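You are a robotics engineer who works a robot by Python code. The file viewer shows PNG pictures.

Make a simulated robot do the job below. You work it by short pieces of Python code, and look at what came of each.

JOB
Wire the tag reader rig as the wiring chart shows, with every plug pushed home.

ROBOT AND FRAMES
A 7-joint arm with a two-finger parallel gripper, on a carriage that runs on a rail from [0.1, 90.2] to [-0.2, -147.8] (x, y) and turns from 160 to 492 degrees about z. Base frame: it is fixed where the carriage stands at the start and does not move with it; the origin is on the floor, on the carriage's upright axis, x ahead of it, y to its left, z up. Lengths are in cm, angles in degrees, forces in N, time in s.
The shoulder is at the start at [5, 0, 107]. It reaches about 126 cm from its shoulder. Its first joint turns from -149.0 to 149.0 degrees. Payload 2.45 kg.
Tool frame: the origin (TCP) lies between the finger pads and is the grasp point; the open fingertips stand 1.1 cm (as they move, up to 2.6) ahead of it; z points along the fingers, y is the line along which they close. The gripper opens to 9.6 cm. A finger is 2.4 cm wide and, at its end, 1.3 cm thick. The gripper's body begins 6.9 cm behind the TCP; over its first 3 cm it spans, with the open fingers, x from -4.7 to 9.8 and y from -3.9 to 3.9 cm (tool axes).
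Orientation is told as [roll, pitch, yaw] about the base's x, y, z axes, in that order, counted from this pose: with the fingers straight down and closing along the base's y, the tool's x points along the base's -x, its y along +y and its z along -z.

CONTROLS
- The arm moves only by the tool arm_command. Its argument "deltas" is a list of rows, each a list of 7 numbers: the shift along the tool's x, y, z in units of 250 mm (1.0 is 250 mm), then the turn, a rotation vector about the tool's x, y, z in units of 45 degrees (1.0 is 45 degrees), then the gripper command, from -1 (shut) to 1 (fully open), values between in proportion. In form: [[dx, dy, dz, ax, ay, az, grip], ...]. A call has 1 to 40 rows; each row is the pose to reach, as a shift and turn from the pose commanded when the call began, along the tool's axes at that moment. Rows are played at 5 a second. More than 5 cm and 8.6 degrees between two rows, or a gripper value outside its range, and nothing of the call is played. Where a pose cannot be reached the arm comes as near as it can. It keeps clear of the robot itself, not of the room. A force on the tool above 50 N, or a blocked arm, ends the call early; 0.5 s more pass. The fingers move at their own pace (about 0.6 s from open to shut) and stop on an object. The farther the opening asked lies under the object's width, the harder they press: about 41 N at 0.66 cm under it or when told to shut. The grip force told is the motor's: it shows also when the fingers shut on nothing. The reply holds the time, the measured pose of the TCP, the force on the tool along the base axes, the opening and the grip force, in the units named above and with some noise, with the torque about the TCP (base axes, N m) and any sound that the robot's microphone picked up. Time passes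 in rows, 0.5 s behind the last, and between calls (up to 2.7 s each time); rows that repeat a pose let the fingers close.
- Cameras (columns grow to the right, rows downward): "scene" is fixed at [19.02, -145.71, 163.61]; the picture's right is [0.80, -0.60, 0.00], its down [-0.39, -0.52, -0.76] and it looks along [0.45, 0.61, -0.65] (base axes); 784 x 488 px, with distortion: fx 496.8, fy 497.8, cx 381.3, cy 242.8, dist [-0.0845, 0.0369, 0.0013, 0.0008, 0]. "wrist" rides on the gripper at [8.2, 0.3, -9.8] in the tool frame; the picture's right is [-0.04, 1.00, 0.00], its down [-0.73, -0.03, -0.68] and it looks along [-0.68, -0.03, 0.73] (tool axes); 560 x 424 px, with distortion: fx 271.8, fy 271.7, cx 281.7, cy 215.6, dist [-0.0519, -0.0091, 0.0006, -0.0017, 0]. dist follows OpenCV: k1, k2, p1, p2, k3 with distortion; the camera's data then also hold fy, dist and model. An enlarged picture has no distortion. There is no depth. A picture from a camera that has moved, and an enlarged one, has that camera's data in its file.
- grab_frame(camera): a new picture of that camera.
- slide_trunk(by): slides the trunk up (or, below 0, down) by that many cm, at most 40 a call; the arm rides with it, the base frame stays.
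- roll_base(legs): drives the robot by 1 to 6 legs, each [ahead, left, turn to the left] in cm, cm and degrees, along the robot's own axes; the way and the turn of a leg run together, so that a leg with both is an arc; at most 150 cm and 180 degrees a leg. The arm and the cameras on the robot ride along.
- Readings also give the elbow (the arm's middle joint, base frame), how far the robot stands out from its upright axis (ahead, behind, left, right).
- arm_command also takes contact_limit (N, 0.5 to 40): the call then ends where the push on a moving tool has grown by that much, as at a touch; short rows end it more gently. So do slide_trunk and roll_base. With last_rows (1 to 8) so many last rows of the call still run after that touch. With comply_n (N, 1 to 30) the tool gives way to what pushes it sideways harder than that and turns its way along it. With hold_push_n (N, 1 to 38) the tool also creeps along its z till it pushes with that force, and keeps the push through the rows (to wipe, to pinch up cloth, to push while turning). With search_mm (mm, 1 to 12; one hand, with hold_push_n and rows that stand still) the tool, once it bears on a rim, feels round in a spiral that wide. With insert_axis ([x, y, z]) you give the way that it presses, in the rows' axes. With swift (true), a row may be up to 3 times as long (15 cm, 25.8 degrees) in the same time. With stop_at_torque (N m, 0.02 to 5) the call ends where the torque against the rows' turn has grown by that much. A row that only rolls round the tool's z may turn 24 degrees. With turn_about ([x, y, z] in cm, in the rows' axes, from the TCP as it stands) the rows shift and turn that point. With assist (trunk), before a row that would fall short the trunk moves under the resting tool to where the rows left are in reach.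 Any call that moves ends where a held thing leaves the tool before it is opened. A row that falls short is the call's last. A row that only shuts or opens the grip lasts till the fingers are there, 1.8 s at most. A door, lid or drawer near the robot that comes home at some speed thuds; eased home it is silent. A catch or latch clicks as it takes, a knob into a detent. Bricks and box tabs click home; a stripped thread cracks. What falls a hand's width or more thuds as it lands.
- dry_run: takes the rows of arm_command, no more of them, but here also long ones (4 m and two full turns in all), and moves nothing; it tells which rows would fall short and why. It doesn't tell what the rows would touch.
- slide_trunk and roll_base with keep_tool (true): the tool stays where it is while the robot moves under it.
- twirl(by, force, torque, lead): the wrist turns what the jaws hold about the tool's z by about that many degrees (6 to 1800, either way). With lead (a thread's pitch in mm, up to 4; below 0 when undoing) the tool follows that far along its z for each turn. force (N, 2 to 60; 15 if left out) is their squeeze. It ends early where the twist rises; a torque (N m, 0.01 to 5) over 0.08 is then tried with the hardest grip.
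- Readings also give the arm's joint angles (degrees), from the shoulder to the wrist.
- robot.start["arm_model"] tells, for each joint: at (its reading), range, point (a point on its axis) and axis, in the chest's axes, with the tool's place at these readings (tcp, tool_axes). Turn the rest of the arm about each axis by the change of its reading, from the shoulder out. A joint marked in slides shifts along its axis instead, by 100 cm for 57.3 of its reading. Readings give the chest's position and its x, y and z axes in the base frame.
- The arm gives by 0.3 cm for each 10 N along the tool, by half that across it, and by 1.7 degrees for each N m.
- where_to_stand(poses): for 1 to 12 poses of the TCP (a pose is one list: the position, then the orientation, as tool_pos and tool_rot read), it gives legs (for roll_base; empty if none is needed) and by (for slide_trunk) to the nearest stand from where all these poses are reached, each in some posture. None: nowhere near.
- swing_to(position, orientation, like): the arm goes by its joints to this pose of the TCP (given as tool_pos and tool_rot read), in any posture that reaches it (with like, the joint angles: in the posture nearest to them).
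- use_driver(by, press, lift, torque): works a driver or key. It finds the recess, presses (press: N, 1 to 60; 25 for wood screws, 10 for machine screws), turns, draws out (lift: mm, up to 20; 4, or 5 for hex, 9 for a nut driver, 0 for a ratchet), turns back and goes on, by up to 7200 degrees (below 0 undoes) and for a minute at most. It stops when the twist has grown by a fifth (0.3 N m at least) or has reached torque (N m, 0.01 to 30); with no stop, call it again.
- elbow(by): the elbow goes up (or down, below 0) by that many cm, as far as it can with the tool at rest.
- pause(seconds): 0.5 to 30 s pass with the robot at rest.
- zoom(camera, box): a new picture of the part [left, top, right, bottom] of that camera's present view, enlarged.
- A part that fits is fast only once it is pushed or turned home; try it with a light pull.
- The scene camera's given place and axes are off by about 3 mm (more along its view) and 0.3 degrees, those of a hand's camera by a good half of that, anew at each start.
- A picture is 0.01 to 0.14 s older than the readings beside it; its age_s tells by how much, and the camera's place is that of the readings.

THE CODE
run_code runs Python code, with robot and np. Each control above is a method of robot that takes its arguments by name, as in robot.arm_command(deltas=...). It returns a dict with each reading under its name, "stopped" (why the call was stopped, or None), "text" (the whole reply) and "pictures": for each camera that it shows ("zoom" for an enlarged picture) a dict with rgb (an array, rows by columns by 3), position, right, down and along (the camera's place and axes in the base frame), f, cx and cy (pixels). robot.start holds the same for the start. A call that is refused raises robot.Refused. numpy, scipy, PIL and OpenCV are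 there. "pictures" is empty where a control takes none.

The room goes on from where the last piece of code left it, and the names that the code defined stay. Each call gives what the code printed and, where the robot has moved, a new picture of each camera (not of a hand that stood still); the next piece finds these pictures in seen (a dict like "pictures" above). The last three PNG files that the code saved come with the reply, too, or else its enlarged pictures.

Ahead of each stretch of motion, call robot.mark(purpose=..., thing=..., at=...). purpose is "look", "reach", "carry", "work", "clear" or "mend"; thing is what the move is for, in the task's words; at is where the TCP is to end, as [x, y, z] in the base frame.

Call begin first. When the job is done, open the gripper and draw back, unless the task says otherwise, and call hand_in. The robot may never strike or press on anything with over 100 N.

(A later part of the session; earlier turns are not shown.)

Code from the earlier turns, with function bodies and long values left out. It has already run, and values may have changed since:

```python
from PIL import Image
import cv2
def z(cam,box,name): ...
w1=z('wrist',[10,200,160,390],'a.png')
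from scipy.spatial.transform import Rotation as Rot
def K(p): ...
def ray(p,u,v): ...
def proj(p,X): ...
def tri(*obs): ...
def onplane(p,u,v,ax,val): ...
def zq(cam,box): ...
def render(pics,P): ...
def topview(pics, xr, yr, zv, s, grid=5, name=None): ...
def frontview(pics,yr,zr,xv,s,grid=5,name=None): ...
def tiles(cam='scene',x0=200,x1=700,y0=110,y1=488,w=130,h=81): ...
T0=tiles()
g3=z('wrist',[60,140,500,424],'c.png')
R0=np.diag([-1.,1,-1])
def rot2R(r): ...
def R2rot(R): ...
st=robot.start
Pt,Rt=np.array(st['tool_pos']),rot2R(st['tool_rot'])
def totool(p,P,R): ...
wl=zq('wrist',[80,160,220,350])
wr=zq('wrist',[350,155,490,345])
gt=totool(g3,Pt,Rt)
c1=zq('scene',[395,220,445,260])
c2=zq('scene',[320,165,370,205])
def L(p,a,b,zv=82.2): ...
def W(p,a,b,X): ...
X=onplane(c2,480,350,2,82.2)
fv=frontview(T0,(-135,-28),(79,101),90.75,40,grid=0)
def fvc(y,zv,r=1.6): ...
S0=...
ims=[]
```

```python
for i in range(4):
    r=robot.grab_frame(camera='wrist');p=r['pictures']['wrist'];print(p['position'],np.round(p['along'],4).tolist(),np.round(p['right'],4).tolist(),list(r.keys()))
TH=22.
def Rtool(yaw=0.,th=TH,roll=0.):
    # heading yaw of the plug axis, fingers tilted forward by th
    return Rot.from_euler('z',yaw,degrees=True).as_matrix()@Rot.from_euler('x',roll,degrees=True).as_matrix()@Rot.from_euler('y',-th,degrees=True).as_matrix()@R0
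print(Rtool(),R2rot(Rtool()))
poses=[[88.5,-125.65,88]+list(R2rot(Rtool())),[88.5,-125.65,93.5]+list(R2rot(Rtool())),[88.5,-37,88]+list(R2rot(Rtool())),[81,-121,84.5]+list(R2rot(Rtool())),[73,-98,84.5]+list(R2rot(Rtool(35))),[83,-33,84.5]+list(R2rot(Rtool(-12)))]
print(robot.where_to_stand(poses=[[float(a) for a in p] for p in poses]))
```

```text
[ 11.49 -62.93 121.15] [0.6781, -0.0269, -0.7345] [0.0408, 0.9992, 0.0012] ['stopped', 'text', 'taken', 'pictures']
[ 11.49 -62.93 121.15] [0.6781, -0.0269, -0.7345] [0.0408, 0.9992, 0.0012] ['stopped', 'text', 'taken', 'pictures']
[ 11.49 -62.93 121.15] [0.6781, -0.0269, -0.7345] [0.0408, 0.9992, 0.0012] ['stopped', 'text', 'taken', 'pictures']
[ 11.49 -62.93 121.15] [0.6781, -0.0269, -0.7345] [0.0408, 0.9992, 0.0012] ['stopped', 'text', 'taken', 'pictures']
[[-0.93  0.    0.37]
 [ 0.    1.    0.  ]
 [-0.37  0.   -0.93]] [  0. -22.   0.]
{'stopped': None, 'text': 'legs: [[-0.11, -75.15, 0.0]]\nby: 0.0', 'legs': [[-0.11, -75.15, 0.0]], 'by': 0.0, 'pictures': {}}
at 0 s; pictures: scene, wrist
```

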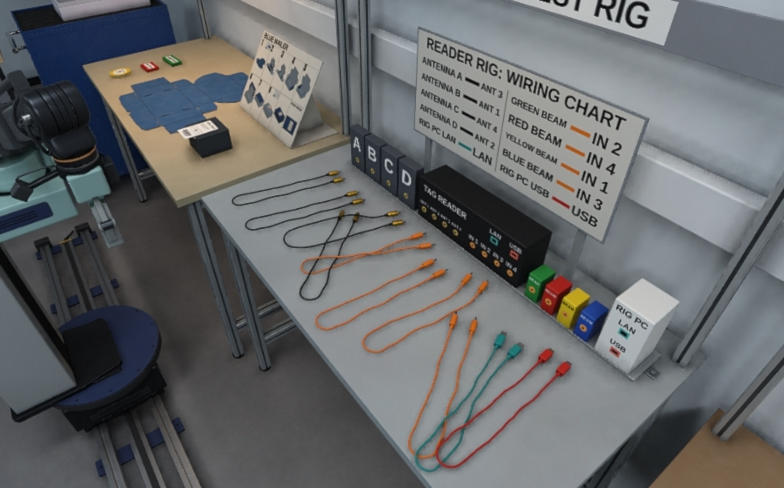

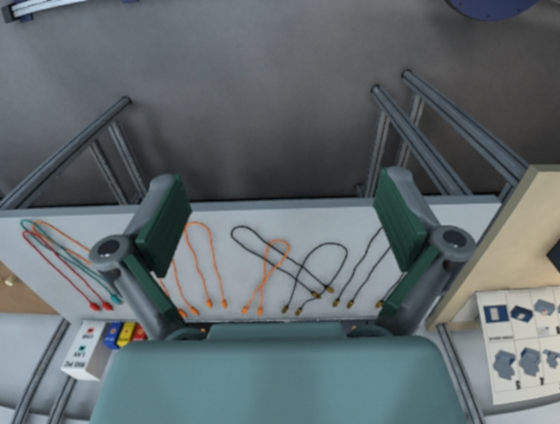

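```python
from scipy.spatial.transform import Slerp
LOG=[]
class S: pass
S.P,S.R,S.w=Pt.copy(),Rt.copy(),9.6
S.last=robot.start
def upd(r,show=True):
    S.P=np.array(r['tool_pos'],float);S.R=rot2R(r['tool_rot']);S.last=r;LOG.append(r)
    if show:
        print('t',r['t'],'pos',r['tool_pos'],'rot',r['tool_rot'],'F',r['force'],'M',r['moment'],'w',r['gripper_width'],'gf',r['grip_force'],'stop',r['stopped'])
        ex=[l for l in r['text'].split('\n') if l.split(':')[0] not in ('t','tool_pos','tool_rot','force','moment','gripper_width','grip_force','joint angles','elbow','trunk travel left (down, up)','robot x, y, heading','stands out','chest position','chest axes')]
        if ex: print('   ',ex)
    return r
def g_of(w): return float(np.clip(w/9.6*2-1,-1,1))
def row(P,R,w):
    return [float(a) for a in np.r_[S.R.T@(P-S.P)/25.,Rot.from_matrix(S.R.T@R).as_rotvec(degrees=True)/45.,g_of(w)]]
def plan(wps,vmax=4.0,acc=1.3,blend=4.0,wmax=7.0):
    """wps: list of (P,R,w); smooth path from the present pose, corners rounded"""
    Ps=[S.P]+[np.array(a[0],float) for a in wps];Rs=[S.R]+[a[1] for a in wps];ws=[S.w]+[a[2] for a in wps]
    V=[np.r_[P,Rot.from_matrix(R@S.R.T).as_rotvec(degrees=True)*vmax/wmax,w] for P,R,w in zip(Ps,Rs,ws)]
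    dist=lambda a,b:max(np.linalg.norm((a-b)[:3]),np.linalg.norm((a-b)[3:6]),1e-6)
    pts=[V[0]]
    for i in range(1,len(V)-1):
        d0,d1=dist(V[i],V[i-1]),dist(V[i],V[i+1])
        a=V[i]+(V[i-1]-V[i])*min(blend/d0,0.5);b=V[i]+(V[i+1]-V[i])*min(blend/d1,0.5)
        for t in np.linspace(0,1,15): pts.append((1-t)**2*a+2*t*(1-t)*V[i]+t*t*b)
    pts.append(V[-1]);pts=np.array(pts)
    s=np.r_[0,np.cumsum([dist(pts[i+1],pts[i]) for i in range(len(pts)-1)])];Lt=s[-1]
    v=min(vmax,np.sqrt(Lt*acc));ta=v/acc;T=Lt/v+ta;n=max(1,int(np.ceil(T)));out=[]
    for k in range(1,n+1):
        t=T*k/n
        d=0.5*acc*t*t if t<ta else (Lt-0.5*acc*(T-t)**2 if t>T-ta else v*(t-ta/2))
        q=np.array([np.interp(d,s,pts[:,j]) for j in range(7)])
        out.append((q[:3],Rot.from_rotvec(q[3:6]*wmax/vmax,degrees=True).as_matrix()@S.R,q[6]))
    return out
def play(poses,show=True,**kw):
    r=robot.arm_command(deltas=[row(*p) for p in poses],**kw);S.w=poses[-1][2];return upd(r,show)
def go(wps,vmax=4.0,acc=1.3,blend=4.0,**kw): return play(plan(wps,vmax,acc,blend),**kw)
def mark(p,thing,at): robot.mark(purpose=p,thing=thing,at=[float(round(a,1)) for a in at])
tgt=np.array([72,-45,100.])
ps=plan([(np.array([52,-52,108.]),Rtool(0,12),6),(tgt,Rtool(),2.8)],blend=10)
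print(len(ps),robot.dry_run(deltas=[row(*p) for p in ps])['text'])
```

```text
18 every row is in reach
at 0 s; pictures: scene, wrist
```

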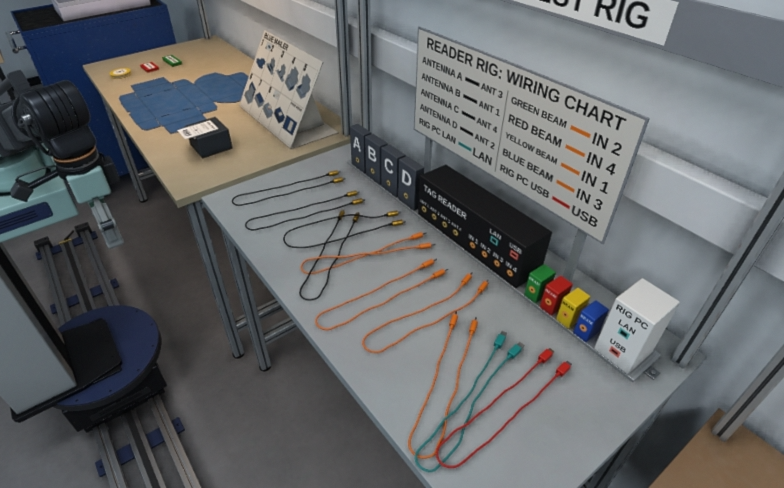

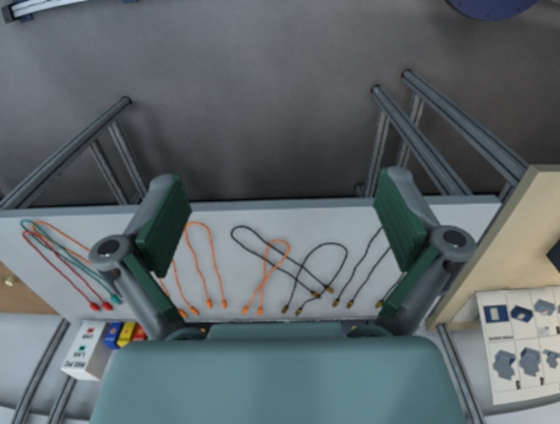

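```python
mark('reach','USB lead plug',[72,-121,100])
r=play(ps)
def wtiles(boxes): return [zq('wrist',b) for b in boxes]
WA=wtiles([[x,y,x+140,y+106] for x in (0,105,210,315,420) for y in (60,150,240)]);WA0=r['pictures']['wrist']
print(totool(WA0,S.P,S.R)['position'])
Image.fromarray(WA0['rgb'][::-1,::-1]).save('a.png')
r=upd(robot.roll_base(legs=[[0,-76,0]]));print(r['text'])
```

```text
t 4.2 pos [72.0, -45.17, 99.93] rot [-0.3, -22.2, -0.1] F [0.0, 0.0, -0.6] M [0.02, 0.0, -0.03] w 2.84 gf 0.0 stop None
    ["joints allow a turn about the tool's z of: [210.0, -130.0]"]
Traceback (most recent call last):
  File "code13", line 5, in <module>
    WA=wtiles([[x,y,x+140,y+106] for x in (0,105,210,315,420) for y in (60,150,240)]);WA0=r['pictures']['wrist']
                                                                                          ~~~~~~~~~~~~~^^^^^^^^^
KeyError: 'wrist'
at 4 s; pictures: scene, wrist, 081_zoom.png, 082_zoom.png, 083_zoom.png
```

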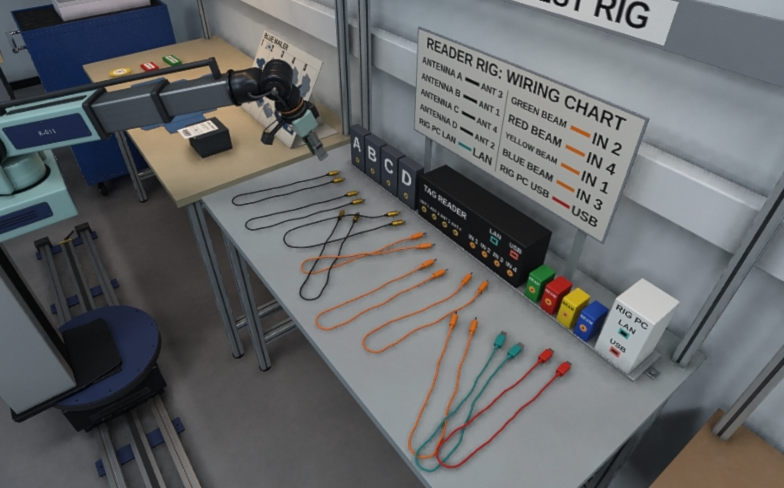

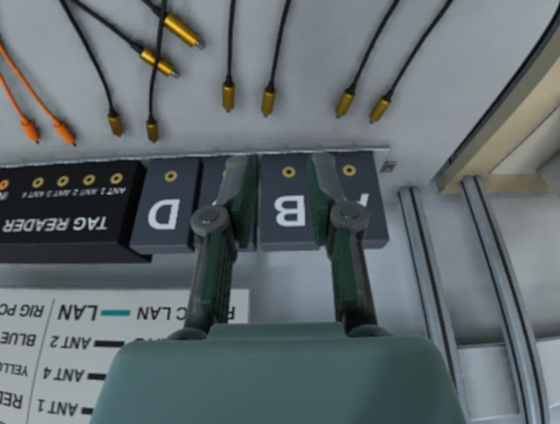

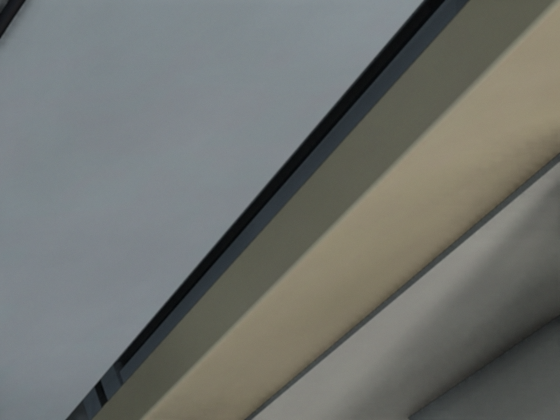

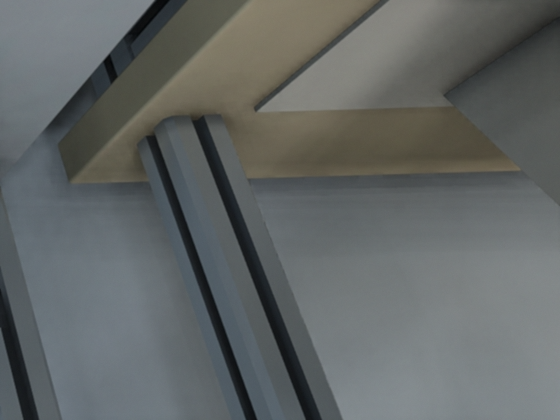

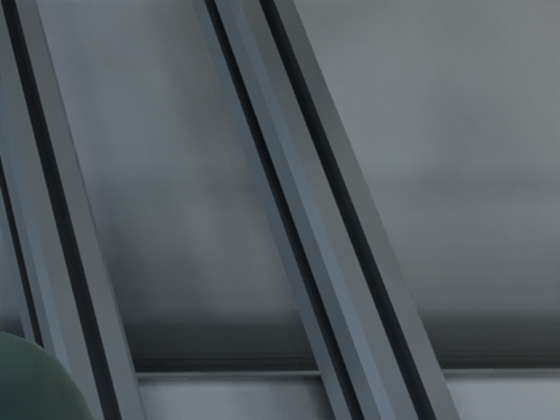

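```python
def gf(cam): return robot.grab_frame(camera=cam)['pictures'][cam]
WA0=gf('wrist');PA,RA=S.P.copy(),S.R.copy()
WA+=wtiles([[x,0,x+140,106] for x in (0,105,210,315)])
print(totool(WA0,S.P,S.R)['position'])
FA=zq('wrist',[200,130,370,260])
r=upd(robot.roll_base(legs=[[0,-76,0]]));print(r['text'])
WB0=gf('wrist');print(totool(WB0,S.P,S.R)['position'])
WB=wtiles([[x,y,x+140,y+106] for x in (105,210,315,420) for y in (0,85,170)]);PB,RB=S.P.copy(),S.R.copy()
a=frontview(WA,(-85,-28),(79,98),90.75,20);b=frontview(WB,(-135,-78),(79,98),90.75,20)
Image.fromarray(np.vstack([a,b])).save('a.png')
Image.fromarray(FA['rgb']).save('b.png')
```

```text
[ 8.12  0.43 -9.93]
t 8.3 pos [72.03, -119.23, 99.97] rot [-0.1, -22.3, 0.1] F [-0.1, 0.1, -0.6] M [0.02, 0.0, -0.02] w 2.84 gf 0.0 stop None
t: 8.3
tool_pos: [72.03, -119.23, 99.97]
tool_rot: [-0.1, -22.3, 0.1]
force: [-0.1, 0.1, -0.6]
moment: [0.02, 0.0, -0.02]
gripper_width: 2.84
grip_force: 0.0
joint angles: [37.4, 100.0, 8.4, 8.3, 13.2, -82.2, -37.0]
elbow: [56.15, -113.4, 118.29]
trunk travel left (down, up): [-57.5, 13.5]
robot x, y, heading: [-0.14, -74.16, 0.2]
stands out: [74.1, 26.7, 185.6, 94.5]
chest position: [-0.09, -74.32, 107.0]
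chest axes: [[1.0, 0.003, 0.0], [-0.003, 1.0, 0.0001], [0.0, -0.0001, 1.0]]
[ 8.19  0.35 -9.83]
at 8 s; pictures: scene, wrist, a.png, b.png
```

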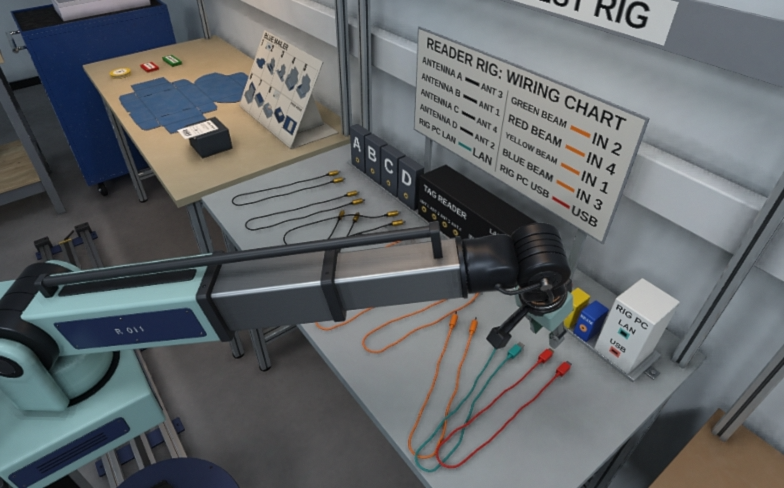

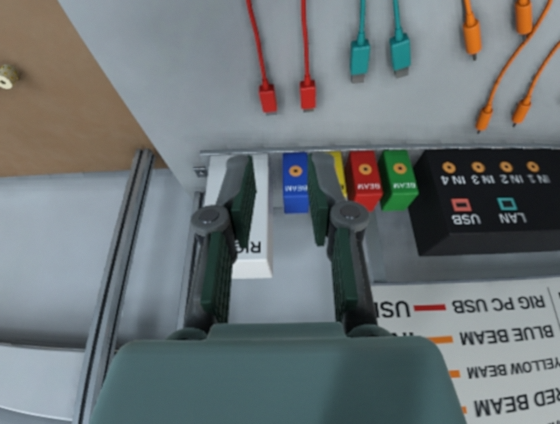

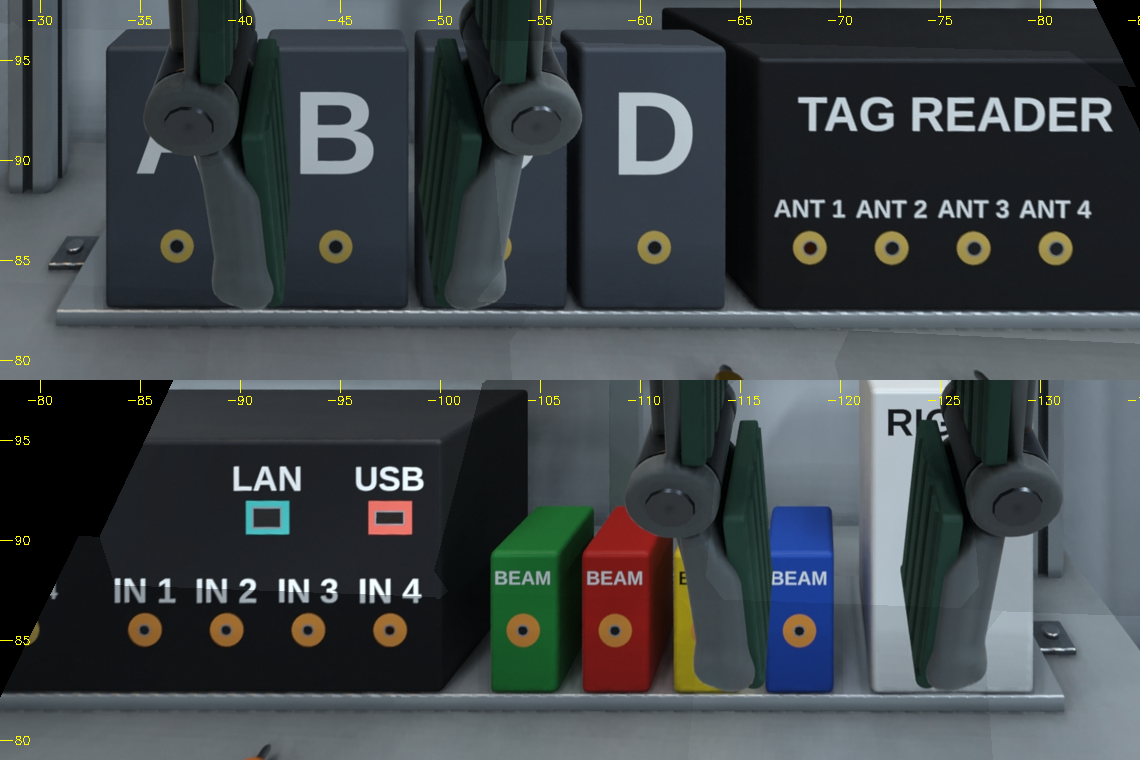

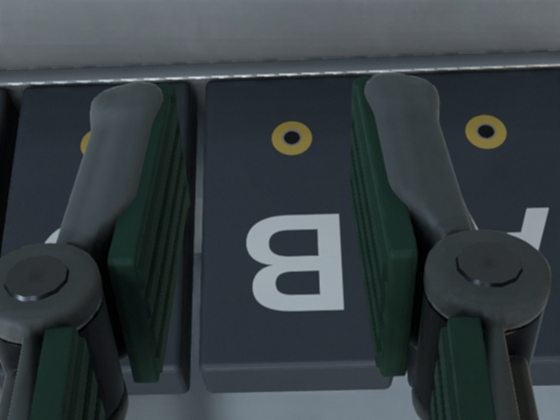

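```python
from scipy.optimize import least_squares
from scipy import ndimage as ndi
def patch(pics,y,zv,xv,r=1.8,s=40):
    return frontview(pics,(y-r,y+r),(zv-r,zv+r),xv,s,grid=0)[:int(2*r*s),:int(2*r*s)]
def findring(pics,name,y,zv,xv=90.75,r=1.8,s=40):
    im=patch(pics,y,zv,xv,r,s).astype(float);R_,G_,B_=im[...,0],im[...,1],im[...,2];t=R_+G_+B_+30
    if name in('LAN','PLAN'): sc=(G_-R_)/t
    elif name in('USB','PUSB'): sc=(R_-G_)/t
    elif name=='Y': sc=(R_-G_)/t
    elif name=='R': sc=G_/t
    elif name=='G': sc=R_/t
    else: sc=(R_-B_)/t
    if name not in('PLAN','PUSB','Y','R'): 
        sc={'LAN':G_-R_,'USB':R_-G_,'G':R_}.get(name,R_-B_)
    if name=='R': sc=G_
    if name=='Y': sc=R_-G_
    if name=='PLAN': sc=G_-R_
    if name=='PUSB': sc=R_-G_
    sc=ndi.gaussian_filter(sc,1.0);hi=np.percentile(sc,93);lo=np.median(sc)
    m=ndi.binary_fill_holes(ndi.binary_opening(sc>(hi+lo)/2,iterations=2));lab,n=ndi.label(m);best=None
    for i in range(1,n+1):
        k=lab==i;a=k.sum()/s/s;cy,cx=ndi.center_of_mass(k);ex=3.45 if name[-3:] in('LAN','USB') else 2.14
        ys,xs=np.nonzero(k)
        if abs(a/ex-1)<0.13 and xs.min()>0 and ys.min()>0 and xs.max()<k.shape[1]-1: best=(np.array([xv,y+r-cx/s,zv+r-cy/s]),a)
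    return best
OBS=[] # (cam, pose dict, name, point on ray)
def addobs(cam,pics,guess=None,xv=90.75,names=None,show=True):
    for k in (names or S0):
        y,zv=S0[k];X=np.array([xv,y,zv])
        if not any((0<proj(p,X)[0]<p['rgb'].shape[1]) and (0<proj(p,X)[1]<p['rgb'].shape[0]) for p in pics): continue
        b=findring(pics,k,y,zv,xv)
        if b is not None:
            OBS.append((cam,{a:pics[0][a] for a in('position','right','down','along')},k,b[0]))
            if show: print(cam,k,b[0],round(b[1],2))
addobs('scene',T0);addobs('wrist',WA);addobs('wrist',WB);addobs('wrist',[w1])
```

```text
scene A [ 90.75 -36.98  85.94] 2.2
scene B [ 90.75 -44.77  85.93] 2.17
scene C [ 90.75 -52.58  85.9 ] 2.18
scene D [ 90.75 -60.36  85.88] 2.16
scene ANT1 [ 90.75 -67.97  85.88] 2.18
scene ANT2 [ 90.75 -71.97  85.87] 2.17
scene ANT3 [ 90.75 -75.98  85.86] 2.16
scene ANT4 [ 90.75 -79.99  85.86] 2.15
scene IN1 [ 90.75 -85.98  85.83] 2.12
scene IN2 [ 90.75 -89.99  85.83] 2.11
scene IN3 [ 90.75 -94.    85.81] 2.12
scene IN4 [ 90.75 -98.01  85.8 ] 2.12
scene G [  90.75 -104.54   85.79] 2.1
scene R [  90.75 -109.07   85.79] 2.09
scene Y [  90.75 -113.59   85.79] 2.06
scene Bl [  90.75 -118.11   85.77] 2.07
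scene LAN [ 90.75 -91.98  91.33] 3.61
scene USB [ 90.75 -98.01  91.31] 3.56
scene PLAN [  90.75 -125.63   91.28] 3.44
scene PUSB [  90.75 -125.65   85.75] 3.44
wrist A [ 90.75 -36.83  85.72] 2.17
wrist B [ 90.75 -44.77  85.69] 2.17
wrist D [ 90.75 -60.69  85.65] 2.19
wrist ANT1 [ 90.75 -68.47  85.64] 2.25
wrist ANT2 [ 90.75 -72.56  85.62] 2.25
wrist ANT3 [ 90.75 -76.66  85.62] 2.26
wrist ANT4 [ 90.75 -80.75  85.61] 2.27
wrist IN1 [ 90.75 -86.9   85.59] 2.22
wrist IN1 [ 90.75 -85.23  85.54] 2.22
wrist IN2 [ 90.75 -89.31  85.53] 2.24
wrist IN3 [ 90.75 -93.4   85.53] 2.24
wrist IN4 [ 90.75 -97.48  85.52] 2.24
wrist G [  90.75 -104.14   85.51] 2.21
wrist R [  90.75 -108.74   85.5 ] 2.18
wrist Bl [  90.75 -117.95   85.48] 2.16
wrist LAN [ 90.75 -91.36  91.14] 3.72
wrist USB [ 90.75 -97.49  91.14] 3.73
wrist G [  90.75 -104.45   84.6 ] 2.41
wrist Y [  90.75 -113.78   85.56] 2.25
wrist Bl [  90.75 -118.33   85.53] 2.22
wrist PLAN [  90.75 -125.9    91.08] 3.87
wrist PUSB [  90.75 -125.9    85.51] 3.58
at 8 s; pictures: none, as the robot has not moved
```

```python
OBS=[o for o in OBS if not(o[2]=='G' and o[3][2]<85)]
NAMES=list(S0);UP={'LAN','USB','PLAN'}
def Rc(p): 
    M=np.stack([p['right'],p['down'],p['along']],1);u,_,vt=np.linalg.svd(M);return u@vt
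def bundle(sigv=(0.02,0.03),sf=0.003,extra=None):
    keys=[];
    for o in OBS:
        k=(o[0],)+tuple(np.round(o[1]['position'],2))
        if k not in keys: keys.append(k)
    vi=[keys.index((o[0],)+tuple(np.round(o[1]['position'],2))) for o in OBS]
    Rs=[Rc(o[1]) for o in OBS];Cs=[o[1]['position'] for o in OBS]
    uv=[];
    for o,R,C in zip(OBS,Rs,Cs): c=R.T@(o[3]-C);uv.append(c[:2]/c[2])
    uv=np.array(uv);Rs=np.array(Rs);Cs=np.array(Cs);isw=np.array([o[0]=='wrist' for o in OBS]);ni=np.array([NAMES.index(o[2]) for o in OBS]);vi=np.array(vi)
    up=np.array([k in UP for k in NAMES])
    def lm(x):
        y=x[:20];return np.stack([x[20]+x[21]*(y+80)/100,y,x[22]+up*x[23]+x[24]*(y+80)/100],1)
    def res(x):
        X=lm(x)[ni];e=np.where(isw[:,None],x[25:32],x[32:39]);pv=x[39:].reshape(-1,6);v=pv[vi]*isw[:,None]
        c=np.einsum('nji,nj->ni',Rs,X-Cs)-e[:,:3]-v[:,:3]
        c=Rot.from_rotvec(e[:,3:6]+v[:,3:],degrees=True).inv().apply(c)
        d=(c[:,:2]/c[:,2:]*(1+e[:,6:7])-uv)*c[:,2:]
        sg=0.008+0.0002*c[:,2:]
        return np.r_[(d/sg).ravel(),x[25:28]/0.15,x[28:31]/0.17,x[31]/sf,x[32:35]/[0.3,0.3,0.5],x[35:38]/0.3,x[38]/sf,x[24]/0.03,(pv/([sigv[0]]*3+[sigv[1]]*3)).ravel()]
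    x0=np.r_[[S0[k][0] for k in NAMES],90.5,0,85.7,5.5,0,np.zeros(14+6*len(keys))]
    s=least_squares(res,x0,loss='soft_l1',f_scale=2);x=s.x;sd=np.sqrt(np.diag(np.linalg.inv(s.jac.T@s.jac)))
    n=2*len(OBS);print('rms',np.sqrt(np.mean(s.fun[:n]**2)),'cost',s.cost,'n',n)
    print('face',x[20:25].round(3).tolist(),sd[20:25].round(3).tolist());print('wrist',x[25:32].round(3).tolist(),sd[25:32].round(3).tolist());print('scene',x[32:39].round(3).tolist(),sd[32:39].round(3).tolist())
    return dict(zip(NAMES,lm(x))),{'wrist':x[25:32],'scene':x[32:39]},x[39:].reshape(-1,6)
for sv in ((0.005,0.005),(0.05,0.1)):
  for sf in (1e-5,0.01):
    print(sv,sf);SK,CE,pv=bundle(sv,sf);print(pv)
print({k:round(v[1],2) for k,v in SK.items()})
```

```text
(0.005, 0.005) 1e-05
rms 0.34302179835133056 cost 7.528932891159958 n 82
face [90.048, 0.411, 85.908, 5.476, 0.006] [0.158, 0.058, 0.142, 0.012, 0.03]
wrist [0.041, -0.179, -0.009, -0.079, -0.114, 0.022, -0.0] [0.143, 0.151, 0.134, 0.067, 0.041, 0.015, 0.0]
scene [0.145, 0.321, 0.372, 0.06, -0.255, 0.177, -0.0] [0.225, 0.24, 0.151, 0.105, 0.099, 0.1, 0.0]
[[ 0. -0.  0. -0.  0. -0.]
 [ 0.  0.  0. -0.  0. -0.]
 [ 0. -0. -0.  0.  0.  0.]
 [-0. -0. -0. -0. -0.  0.]]
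(0.005, 0.005) 0.01
rms 0.21682233883202676 cost 3.263491877455002 n 82
face [89.882, 0.417, 86.051, 5.486, 0.002] [0.168, 0.057, 0.13, 0.012, 0.03]
wrist [0.004, -0.009, 0.062, 0.101, -0.022, 0.024, -0.008] [0.145, 0.139, 0.14, 0.092, 0.051, 0.015, 0.003]
scene [-0.044, 0.133, 0.166, 0.008, -0.246, 0.21, -0.0] [0.234, 0.24, 0.345, 0.106, 0.104, 0.095, 0.004]
[[-0. -0. -0.  0. -0.  0.]
 [ 0.  0.  0. -0.  0. -0.]
 [ 0. -0. -0.  0.  0.  0.]
 [-0. -0. -0.  0. -0.  0.]]
(0.05, 0.1) 1e-05
rms 0.1622700099331801 cost 2.0233218223655243 n 82
face [90.134, 0.364, 86.04, 5.488, 0.002] [0.171, 0.208, 0.174, 0.016, 0.03]
wrist [-0.01, 0.019, -0.012, -0.024, -0.037, 0.014, -0.0] [0.142, 0.143, 0.141, 0.127, 0.08, 0.08, 0.0]
scene [-0.069, 0.067, 0.156, 0.01, -0.152, 0.144, 0.0] [0.236, 0.236, 0.21, 0.105, 0.108, 0.127, 0.0]
[[-0.    0.   -0.   -0.   -0.   -0.  ]
 [ 0.01 -0.01  0.01  0.02  0.05 -0.01]
 [ 0.    0.01 -0.01  0.01  0.01  0.02]
 [-0.01  0.   -0.   -0.03 -0.07 -0.01]]
(0.05, 0.1) 0.01
rms 0.15627153499876667 cost 1.7374102227836987 n 82
face [90.033, 0.367, 86.082, 5.488, 0.001] [0.217, 0.208, 0.182, 0.016, 0.03]
wrist [-0.006, 0.025, 0.011, 0.008, -0.019, 0.015, -0.004] [0.145, 0.144, 0.145, 0.134, 0.083, 0.08, 0.005]
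scene [-0.085, 0.068, 0.066, 0.012, -0.182, 0.158, 0.0] [0.243, 0.242, 0.378, 0.112, 0.118, 0.129, 0.004]
[[-0.   -0.    0.   -0.    0.   -0.  ]
 [ 0.01 -0.01  0.01  0.01  0.04 -0.01]
 [ 0.    0.01 -0.01 -0.    0.    0.02]
 [-0.01  0.    0.   -0.01 -0.04 -0.  ]]
{'A': np.float64(-36.94), 'B': np.float64(-44.75), 'C': np.float64(-52.59), 'D': np.float64(-60.38), 'ANT1': np.float64(-67.99), 'ANT2': np.float64(-72.0), 'ANT3': np.float64(-75.99), 'ANT4': np.float64(-79.99), 'IN1': np.float64(-85.98), 'IN2': np.float64(-89.98), 'IN3': np.float64(-93.99), 'IN4': np.float64(-97.99), 'G': np.float64(-104.5), 'R': np.float64(-109.0), 'Y': np.float64(-113.49), 'Bl': np.float64(-117.99), 'LAN': np.float64(-92.0), 'USB': np.float64(-98.0), 'PLAN': np.float64(-125.48), 'PUSB': np.float64(-125.48)}
at 8 s; pictures: none, as the robot has not moved
```

```python
def fix(p):
    cam='scene' if np.linalg.norm(p['position']-[19.02,-145.71,163.61])<2 else 'wrist'
    p=p.get('raw',p);e=CE[cam];R=Rc(p);q=dict(p);q['raw']=p
    q['position']=p['position']+R@e[:3];R2=R@Rot.from_rotvec(e[3:6],degrees=True).as_matrix()
    q['right'],q['down'],q['along']=R2.T;q['f']=p['f']*(1+e[6])
    if 'fy' in p:q['fy']=p['fy']*(1+e[6])
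    return q
SK,CE,pv=bundle((0.03,0.06),0.004)
def zat(cam,X,r):
    """enlarged picture round the point X, r cm to each side"""
    base=S.cam if cam=='wrist' else SC0
    u,v=proj(base,X);h=max(r*base['f']/((np.array(X)-base['position'])@base['along']),14)
    H,W_=base['rgb'].shape[:2];w=h*W_/H
    l,t=np.clip(u-w,0,W_-2*w),np.clip(v-h,0,H-2*h)
    return fix(zq(cam,[int(l),int(t),int(l+2*w),int(t+2*h)]))
SC0=robot.start['pictures']['scene'];S.cam=WB0
def save(name,*ims,flip=()):
    ims=[i['rgb'] if isinstance(i,dict) else i for i in ims];h=max(i.shape[0] for i in ims)
    Image.fromarray(np.hstack([np.pad(i,((0,h-i.shape[0]),(0,0),(0,0))) for i in ims])).save(name)
u1=zat('wrist',[81.5,-119,82.4],3.2);u2=zat('scene',[81.5,-119,82.4],3.2)
l1=zat('wrist',[77.5,-110.3,82.4],3.2);l2=zat('scene',[77.5,-110.3,82.4],3.2)
save('a.png',u1,u2);save('b.png',l1,l2)
```

```text
rms 0.16800731012225056 cost 2.3448189751057233 n 82
face [90.048, 0.405, 86.083, 5.485, 0.002] [0.182, 0.149, 0.16, 0.014, 0.03]
wrist [-0.005, 0.014, -0.005, -0.021, -0.033, 0.03, -0.003] [0.144, 0.143, 0.141, 0.118, 0.064, 0.056, 0.003]
scene [-0.065, 0.089, 0.139, 0.023, -0.18, 0.169, 0.0] [0.236, 0.237, 0.3, 0.106, 0.11, 0.112, 0.003]
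at 8 s; pictures: a.png, b.png
```

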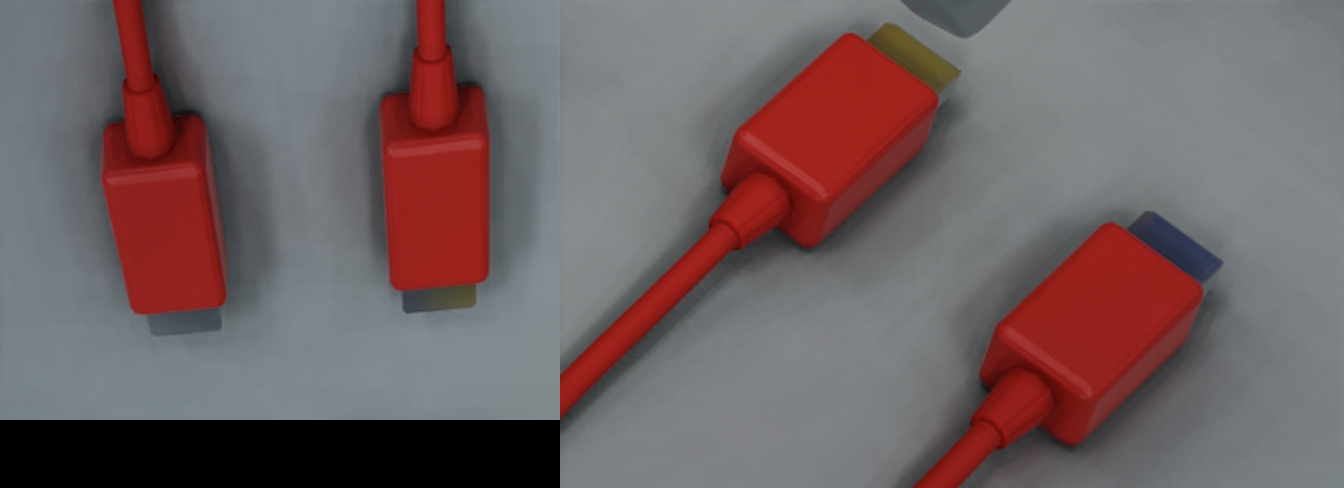

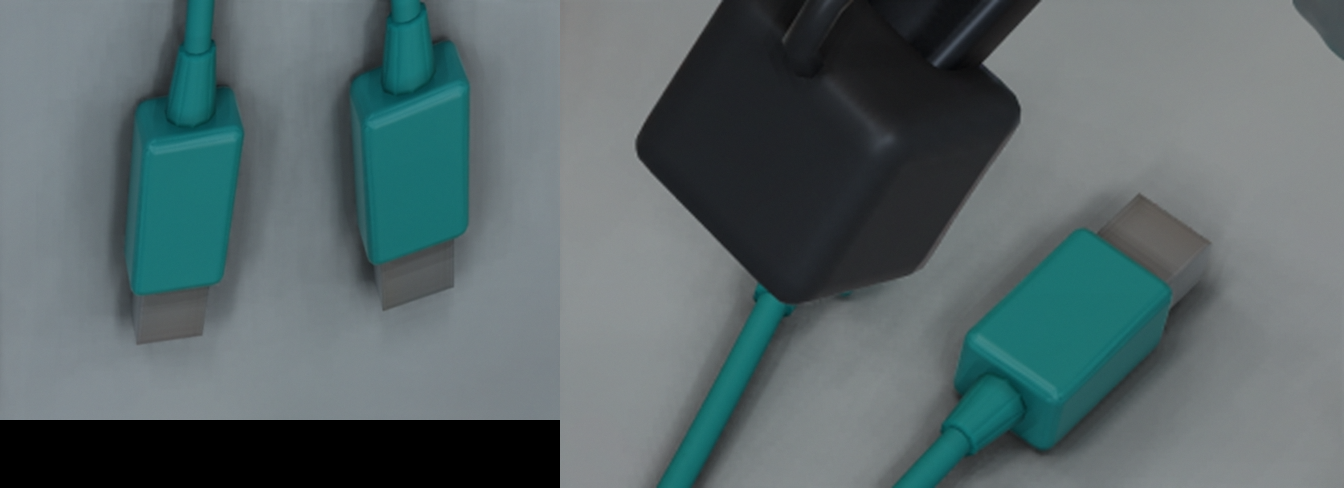

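```python
from scipy.optimize import minimize
from scipy.spatial import ConvexHull
DIM={'or':dict(L=3.0,W=1.27,H=1.27,pin=1.3,pw=0.35,ph=0.35,round=True),'gold':dict(L=3.0,W=1.2,H=1.2,pin=0.85,pw=0.55,ph=0.55,round=True),
     'usb':dict(L=3.0,W=1.7,H=1.2,pin=1.0,pw=1.25,ph=0.45,round=False),'lan':dict(L=3.0,W=1.6,H=1.3,pin=1.4,pw=1.2,ph=0.8,round=False)}
an=np.linspace(0,2*np.pi,32,endpoint=False)
def ringpts(x,w,h,rnd,rr=0.12):
    if rnd: return np.stack([np.full(32,x),w/2*np.cos(an),h/2*np.sin(an)],1)
    a=an+np.pi/32;rr=min(rr,h/2,w/2)
    return np.stack([np.full(32,x),np.sign(np.cos(a))*(w/2-rr)+rr*np.cos(a),np.sign(np.sin(a))*(h/2-rr)+rr*np.sin(a)],1)
def parts(d):
    L_,W_,H_=d['L'],d['W'],d['H'];b=0.08;rd=d['round']
    body=np.vstack([ringpts(s*(L_/2-b),W_,H_,rd) for s in(-1,1)]+[ringpts(s*L_/2,W_-2*b,H_-2*b,rd,0.04) for s in(-1,1)])
    pin=np.vstack([ringpts(L_/2,d['pw'],d['ph'],rd,0.02),ringpts(L_/2+d['pin']-0.12,d['pw'],d['ph'],rd,0.02),ringpts(L_/2+d['pin'],d['pw']-0.15*rd,d['ph']-0.15*rd,rd,0.02)])
    boot=np.vstack([ringpts(-L_/2,0.78,0.78,True),ringpts(-L_/2-1.0,0.55,0.55,True)])
    return body,pin,boot
def Rplug(yaw,pitch=0.,roll=0.): return Rot.from_euler('ZYX',[yaw,-pitch,roll],degrees=True).as_matrix()  # pitch>0: nose up
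def hull(p,pts):
    uv=proj(p,pts);return uv[ConvexHull(uv).vertices]
def score(p,kind):
    im=p['rgb'].astype(float);R_,G_,B_=im[...,0],im[...,1],im[...,2];t=R_+G_+B_+20
    if kind=='or': s=((R_-B_)/t-0.2)/0.2
    elif kind=='usb': s=((R_-G_)/t-0.22)/0.22
    elif kind=='lan': s=((G_-R_)/t-0.15)/0.15
    else: s=((R_-B_)/t-0.12)/0.16
    return ndi.gaussian_filter(np.clip(s,-1,1),0.8)
def edgepts(h,step=3.):
    P=[];N=[];Wt=[]
    for a,b in zip(h,np.roll(h,-1,0)):
        l=np.linalg.norm(b-a)
        if l<1e-6: continue
        n=max(1,int(l/step));t=(np.arange(n)+.5)/n;P.append(a+t[:,None]*(b-a));d=(b-a)/l;N.append(np.tile([d[1],-d[0]],(n,1)));Wt.append(np.full(n,l/n))
    return np.vstack(P),np.vstack(N),np.concatenate(Wt)
def fitplug(pics,kind,x0,free=(0,1,3),d=None,show=True,prior=None):
    """x=[x,y,z,yaw,pitch,roll,L,W,H]; silhouette-edge fit of the plug's body"""
    d=dict(d or DIM[kind]);x=np.array(list(x0)+[0.]*(6-len(x0))+[d['L'],d['W'],d['H']],float)[:9];free=list(free);xi=x.copy()
    sc=[score(p,kind) for p in pics]
    def body(x):
        dd=dict(d,L=x[6],W=x[7],H=x[7] if d['round'] else x[8]);return parts(dd)[0]@Rplug(*x[3:6]).T+x[:3]
    for rng in (0.5,0.35,0.2,0.12,0.08,0.06):
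        E=[]
        for p,s in zip(pics,sc):
            k=p['f']/((x[:3]-p['position'])@p['along']);P,N,Wt=edgepts(hull(p,body(x)),max(2,k*0.06))
            ts=np.arange(-rng*k-3,rng*k+3,0.5);Q=P[:,None]+ts[None,:,None]*N[:,None]
            v=ndi.map_coordinates(s,[Q[...,1],Q[...,0]],order=1,cval=np.nan)
            cr=(v[:,:-1]>0)&(v[:,1:]<=0);cost=np.where(cr,np.abs(ts[:-1])[None],1e9);j=cost.argmin(1);ok=cost.min(1)<1e8;i=np.arange(len(P))
            tt=ts[j]+0.5*v[i,j]/(v[i,j]-v[i,j+1]+1e-9);E.append(((P+tt[:,None]*N)[ok],N[ok],k,ok.mean()))
        def res(q):
            y=x.copy();y[free]=q;B=body(y);o=[]
            for p,(Q,N,k,_) in zip(pics,E): o.append(((proj(p,B)@N.T).max(0)-(Q*N).sum(1))/k)
            o.append((q-xi[free])*np.array([.01,.01,.01,.001,.001,.001,.01,.01,.01])[free])
            return np.concatenate(o)
        s=least_squares(res,x[free],loss='cauchy',f_scale=max(rng/5,0.015),diff_step=None);x[free]=s.x
    if show: print(kind,'fit',np.round(x,2).tolist(),'med',round(float(np.median(np.abs(s.fun))),3),'cover',[round(e[3],2) for e in E])
    return x
def draw(p,kind,x,im=None,col=(255,255,0)):
    im=(p['rgb'] if im is None else im).copy();d=dict(DIM[kind])
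    for pts in parts(d)[:2]:
        h=hull(p,pts@Rplug(*x[3:6]).T+x[:3]);cv2.polylines(im,[np.round(h*16).astype(np.int32)],True,col,1,cv2.LINE_AA,4)
    return im
xu=fitplug([u1,u2],'usb',[81.4,-121,82.6,3],free=(0,1,2,3,4,6,7,8))
xu2=fitplug([u1,u2],'usb',[81.1,-116.8,82.6,3],free=(0,1,2,3,4,6,7,8))
xl=fitplug([l1,l2],'lan',[77.6,-112,82.6,6],free=(0,1,2,3,4,6,7,8))
save('a.png',draw(u1,'usb',xu2,draw(u1,'usb',xu)),draw(u2,'usb',xu2,draw(u2,'usb',xu)));save('b.png',draw(l1,'lan',xl),draw(l2,'lan',xl))
print('usb tip',tri((u1,150,335),(u2,1222-560,262)),tri((u1,221,330),(u2,1150-560,211)))
print('lan tip',tri((l1,137,345),(l2,1211-560,243)),tri((l1,203,336),(l2,1140-560,194)))
```

```text
usb fit [81.06, -120.83, 82.82, 5.29, 12.22, 0.0, 2.78, 1.53, 0.83] med 0.012 cover [np.float64(0.93), np.float64(0.87)]
usb fit [80.8, -116.64, 82.8, 4.77, -8.86, 0.0, 2.77, 1.51, 1.39] med 0.009 cover [np.float64(0.93), np.float64(0.92)]
lan fit [76.57, -112.19, 82.97, -24.52, -14.18, 0.0, 2.29, 0.48, 2.2] med 0.013 cover [np.float64(0.49), np.float64(0.45)]
usb tip (array([  83.24, -121.24,   83.04]), [0.01, 0.01]) (array([  83.29, -120.08,   82.9 ]), [0.01, 0.01])
lan tip (array([  79.33, -112.35,   83.09]), [0.01, 0.01]) (array([  79.34, -111.13,   82.92]), [0.01, 0.01])
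at 8 s; pictures: a.png, b.png
```

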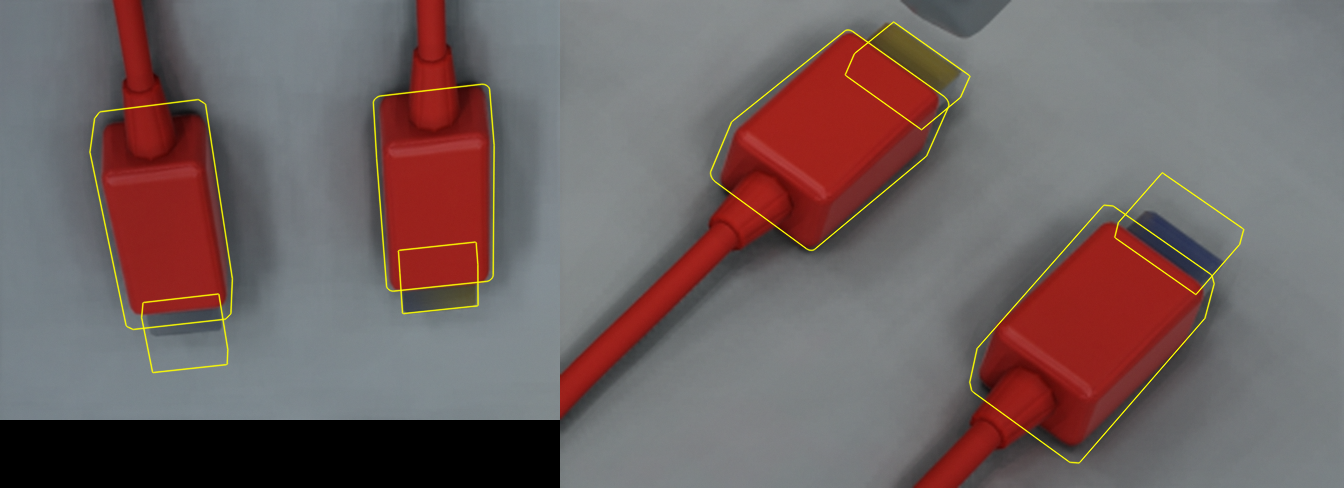

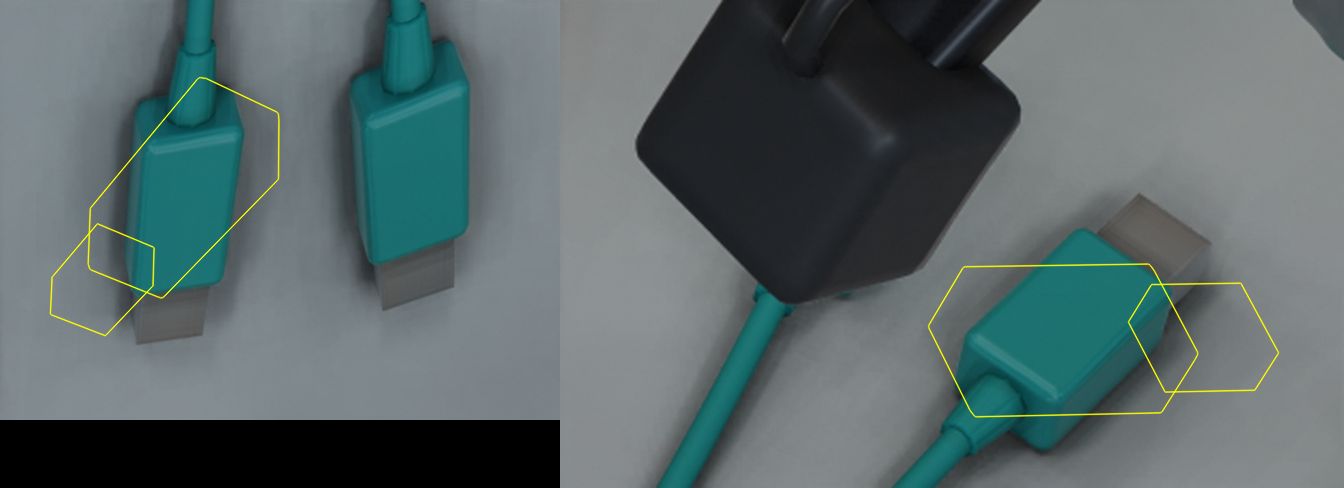

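```python
DIM['usb'].update(L=2.75,W=1.55,H=1.15);DIM['lan'].update(L=2.75,W=1.5,H=1.2)
w1f=fix(w1)
xu=fitplug([u1,u2,w1f],'usb',[81.06,-120.83,82.8,5],free=(0,1,2,3,6,7,8))
xu2=fitplug([u1,u2,w1f],'usb',[80.8,-116.64,82.8,5],free=(0,1,2,3,6,7,8))
xl=fitplug([l1,l2],'lan',[76.8,-112.0,82.8,5],free=(0,1,2,3,6,7,8))
save('a.png',draw(u1,'usb',xu2,draw(u1,'usb',xu)),draw(u2,'usb',xu2,draw(u2,'usb',xu)));save('b.png',draw(l1,'lan',xl),draw(l2,'lan',xl))
# round plugs from three views
T0f=[fix(p) for p in T0];WAf=[fix(p) for p in WA];WBf=[fix(p) for p in WB]
def bestpic(pics,X):
    def m(p):
        u,v=proj(p,X);h,w=p['rgb'].shape[:2];return min(u,w-u,v,h-v)/p['f']
    return max(pics,key=m)
for nm,x0 in dict(K2a=[81.9,-46.3,82.7,-10],K2b=[80.9,-50.4,82.7,-10],K1a=[83.3,-33.9,82.7,-10],K1b=[82.3,-38,82.7,-10],K3b=[83.8,-64.8,82.7,-15]).items():
    print(nm);fitplug([bestpic(T0f,x0[:3]),bestpic(WAf,x0[:3])],'gold',x0,free=(0,1,2,3,6,7))
for nm,x0 in dict(O4a=[72.8,-98.5,82.7,35],O4b=[75.2,-102.2,82.7,30],O3a=[83.7,-91.2,82.7,20],O3b=[84.9,-95.2,82.7,20]).items():
    print(nm);fitplug([bestpic(T0f,x0[:3]),bestpic(WBf,x0[:3])],'or',x0,free=(0,1,2,3,6,7))
```

```text
usb fit [81.11, -120.81, 82.76, 4.31, 0.0, 0.0, 2.68, 1.52, 1.28] med 0.006 cover [np.float64(0.93), np.float64(0.92), np.float64(0.88)]
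usb fit [80.83, -116.64, 82.77, 4.86, 0.0, 0.0, 2.78, 1.52, 1.15] med 0.006 cover [np.float64(0.93), np.float64(0.93), np.float64(0.88)]
lan fit [76.69, -112.12, 82.83, 7.8, 0.0, 0.0, 2.72, 1.53, 1.21] med 0.007 cover [np.float64(0.93), np.float64(0.92)]
K2a
gold fit [81.6, -46.75, 82.71, -11.96, 0.0, 0.0, 2.8, 1.26, 1.2] med 0.012 cover [np.float64(1.0), np.float64(0.92)]
K2b
gold fit [80.64, -50.84, 82.71, -12.39, 0.0, 0.0, 2.81, 1.27, 1.2] med 0.009 cover [np.float64(1.0), np.float64(0.93)]
K1a
gold fit [83.16, -34.37, 82.76, -14.54, 0.0, 0.0, 2.8, 1.26, 1.2] med 0.01 cover [np.float64(1.0), np.float64(0.94)]
K1b
gold fit [82.18, -38.46, 82.76, -13.76, 0.0, 0.0, 2.79, 1.26, 1.2] med 0.008 cover [np.float64(1.0), np.float64(0.93)]
K3b
gold fit [83.63, -65.08, 82.71, -20.02, 0.0, 0.0, 2.8, 1.27, 1.2] med 0.007 cover [np.float64(1.0), np.float64(0.89)]
O4a
or fit [72.58, -98.62, 82.56, 35.09, 0.0, 0.0, 2.93, 1.29, 1.27] med 0.012 cover [np.float64(0.94), np.float64(0.82)]
O4b
or fit [74.85, -102.3, 82.51, 34.03, 0.0, 0.0, 2.97, 1.25, 1.27] med 0.005 cover [np.float64(0.95), np.float64(0.91)]
O3a
or fit [83.56, -91.21, 82.61, 18.57, 0.0, 0.0, 2.91, 1.28, 1.27] med 0.005 cover [np.float64(0.93), np.float64(0.92)]
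O3b
or fit [84.88, -95.18, 82.57, 18.78, 0.0, 0.0, 2.93, 1.28, 1.27] med 0.007 cover [np.float64(0.93), np.float64(0.92)]
at 8 s; pictures: a.png, b.png
```

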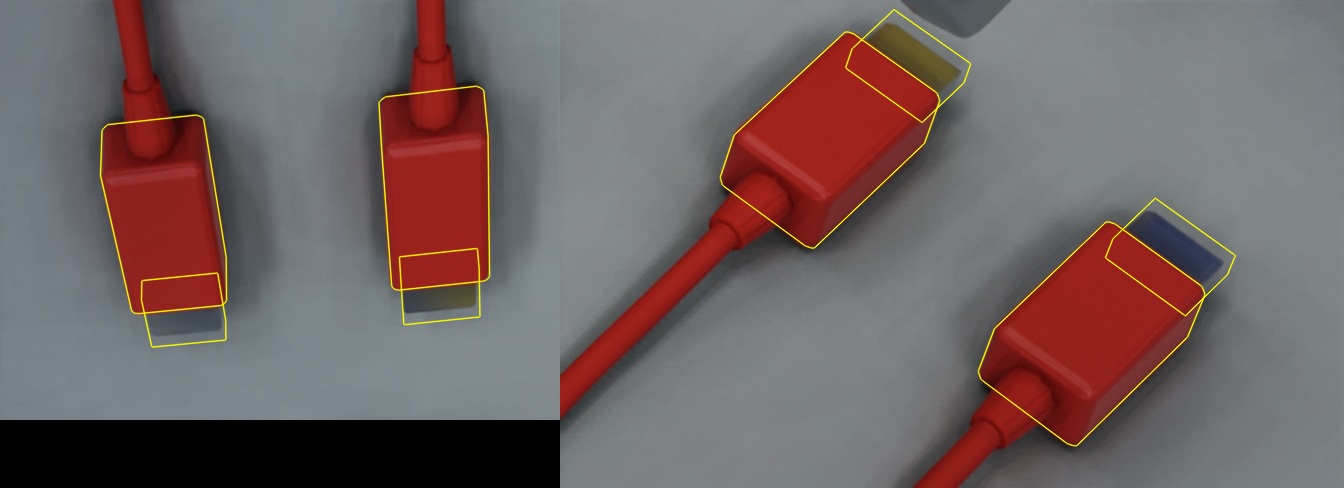

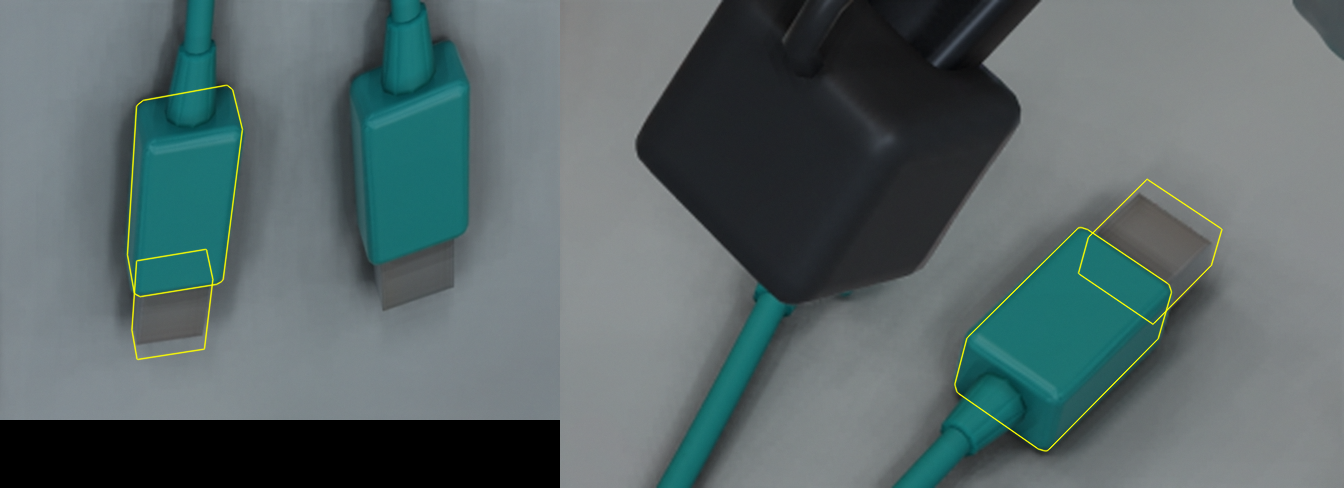

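```python
DIM['usb'].update(L=2.75,W=1.52,H=1.2,pin=0.85,pw=1.2,ph=0.45);DIM['lan'].update(L=2.75,W=1.52,H=1.2,pin=1.2,pw=1.2,ph=0.8)
DIM['or'].update(L=2.93,W=1.27,H=1.27);DIM['gold'].update(L=2.8,W=1.26,H=1.26)
S.ZT=82.05;S.TIP=2.6
def fwd(yaw): return np.array([np.cos(np.radians(yaw)),np.sin(np.radians(yaw)),0])
UPV=np.array([0,0,1.]);XV=np.array([1.,0,0])
def grasp_pose(kind,x,clear=0.12,margin=0.3):
    c,s=np.cos(np.radians(TH)),np.sin(np.radians(TH))
    P=np.array(x[:3],float)+fwd(x[3])*(DIM[kind]['L']/2-margin-(1.2*c+S.TIP*s));P[2]=S.ZT+clear+1.2*s+S.TIP*c
    return P,Rtool(x[3])
Pg,Rg=grasp_pose('usb',xu);print(Pg)
mark('reach','USB lead plug',Pg)
go([(Pg+UPV*3,Rg,2.8)])
S.cam=gf('wrist');print(totool(S.cam,S.P,S.R)['position'])
h1=zat('wrist',xu[:3]+UPV*1.2,3.5);h2=zat('scene',xu[:3]+UPV*1.2,4)
WC=wtiles([[x,y,x+140,y+106] for x in (105,210,315,420) for y in (120,210)]);addobs('wrist',WC,xv=90.1)
def drawpads(p,im=None,w=None,P=None,R=None):
    im=(p['rgb'] if im is None else im).copy();w=w or S.last['gripper_width'];P=S.P if P is None else P;R=S.R if R is None else R
    for s in(-1,1):
        q=np.array([[1.2,s*w/2,S.TIP],[-1.2,s*w/2,S.TIP],[-1.2,s*w/2,S.TIP-4],[1.2,s*w/2,S.TIP-4]])@R.T+P
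        cv2.polylines(im,[np.round(proj(p,q)*16).astype(np.int32)],True,(255,0,255),1,cv2.LINE_AA,4)
    return im
xh=fitplug([h1,u1,u2],'usb',xu[:6],free=(0,1,2,3))
save('a.png',drawpads(h1,draw(h1,'usb',xh)),drawpads(h2,draw(h2,'usb',xh)))
```

```text
[  80.1  -120.89   85.03]
t 10.2 pos [80.1, -121.08, 87.92] rot [-0.1, -22.0, 4.4] F [0.3, -0.4, -0.3] M [0.02, -0.04, 0.02] w 2.84 gf 0.0 stop None
    ["joints allow a turn about the tool's z of: [210.0, -130.0]"]
[ 8.05  0.36 -9.78]
wrist IN4 [ 90.1  -98.08  86.03] 2.08
wrist G [  90.1  -104.56   86.02] 2.08
wrist R [  90.1  -109.05   86.02] 2.06
wrist USB [ 90.1  -98.08  91.51] 3.48
usb fit [81.0, -120.85, 82.91, 5.38, 0.0, 0.0, 2.75, 1.52, 1.2] med 0.018 cover [np.float64(0.92), np.float64(0.93), np.float64(0.92)]
at 10 s; pictures: scene, wrist, a.png
```

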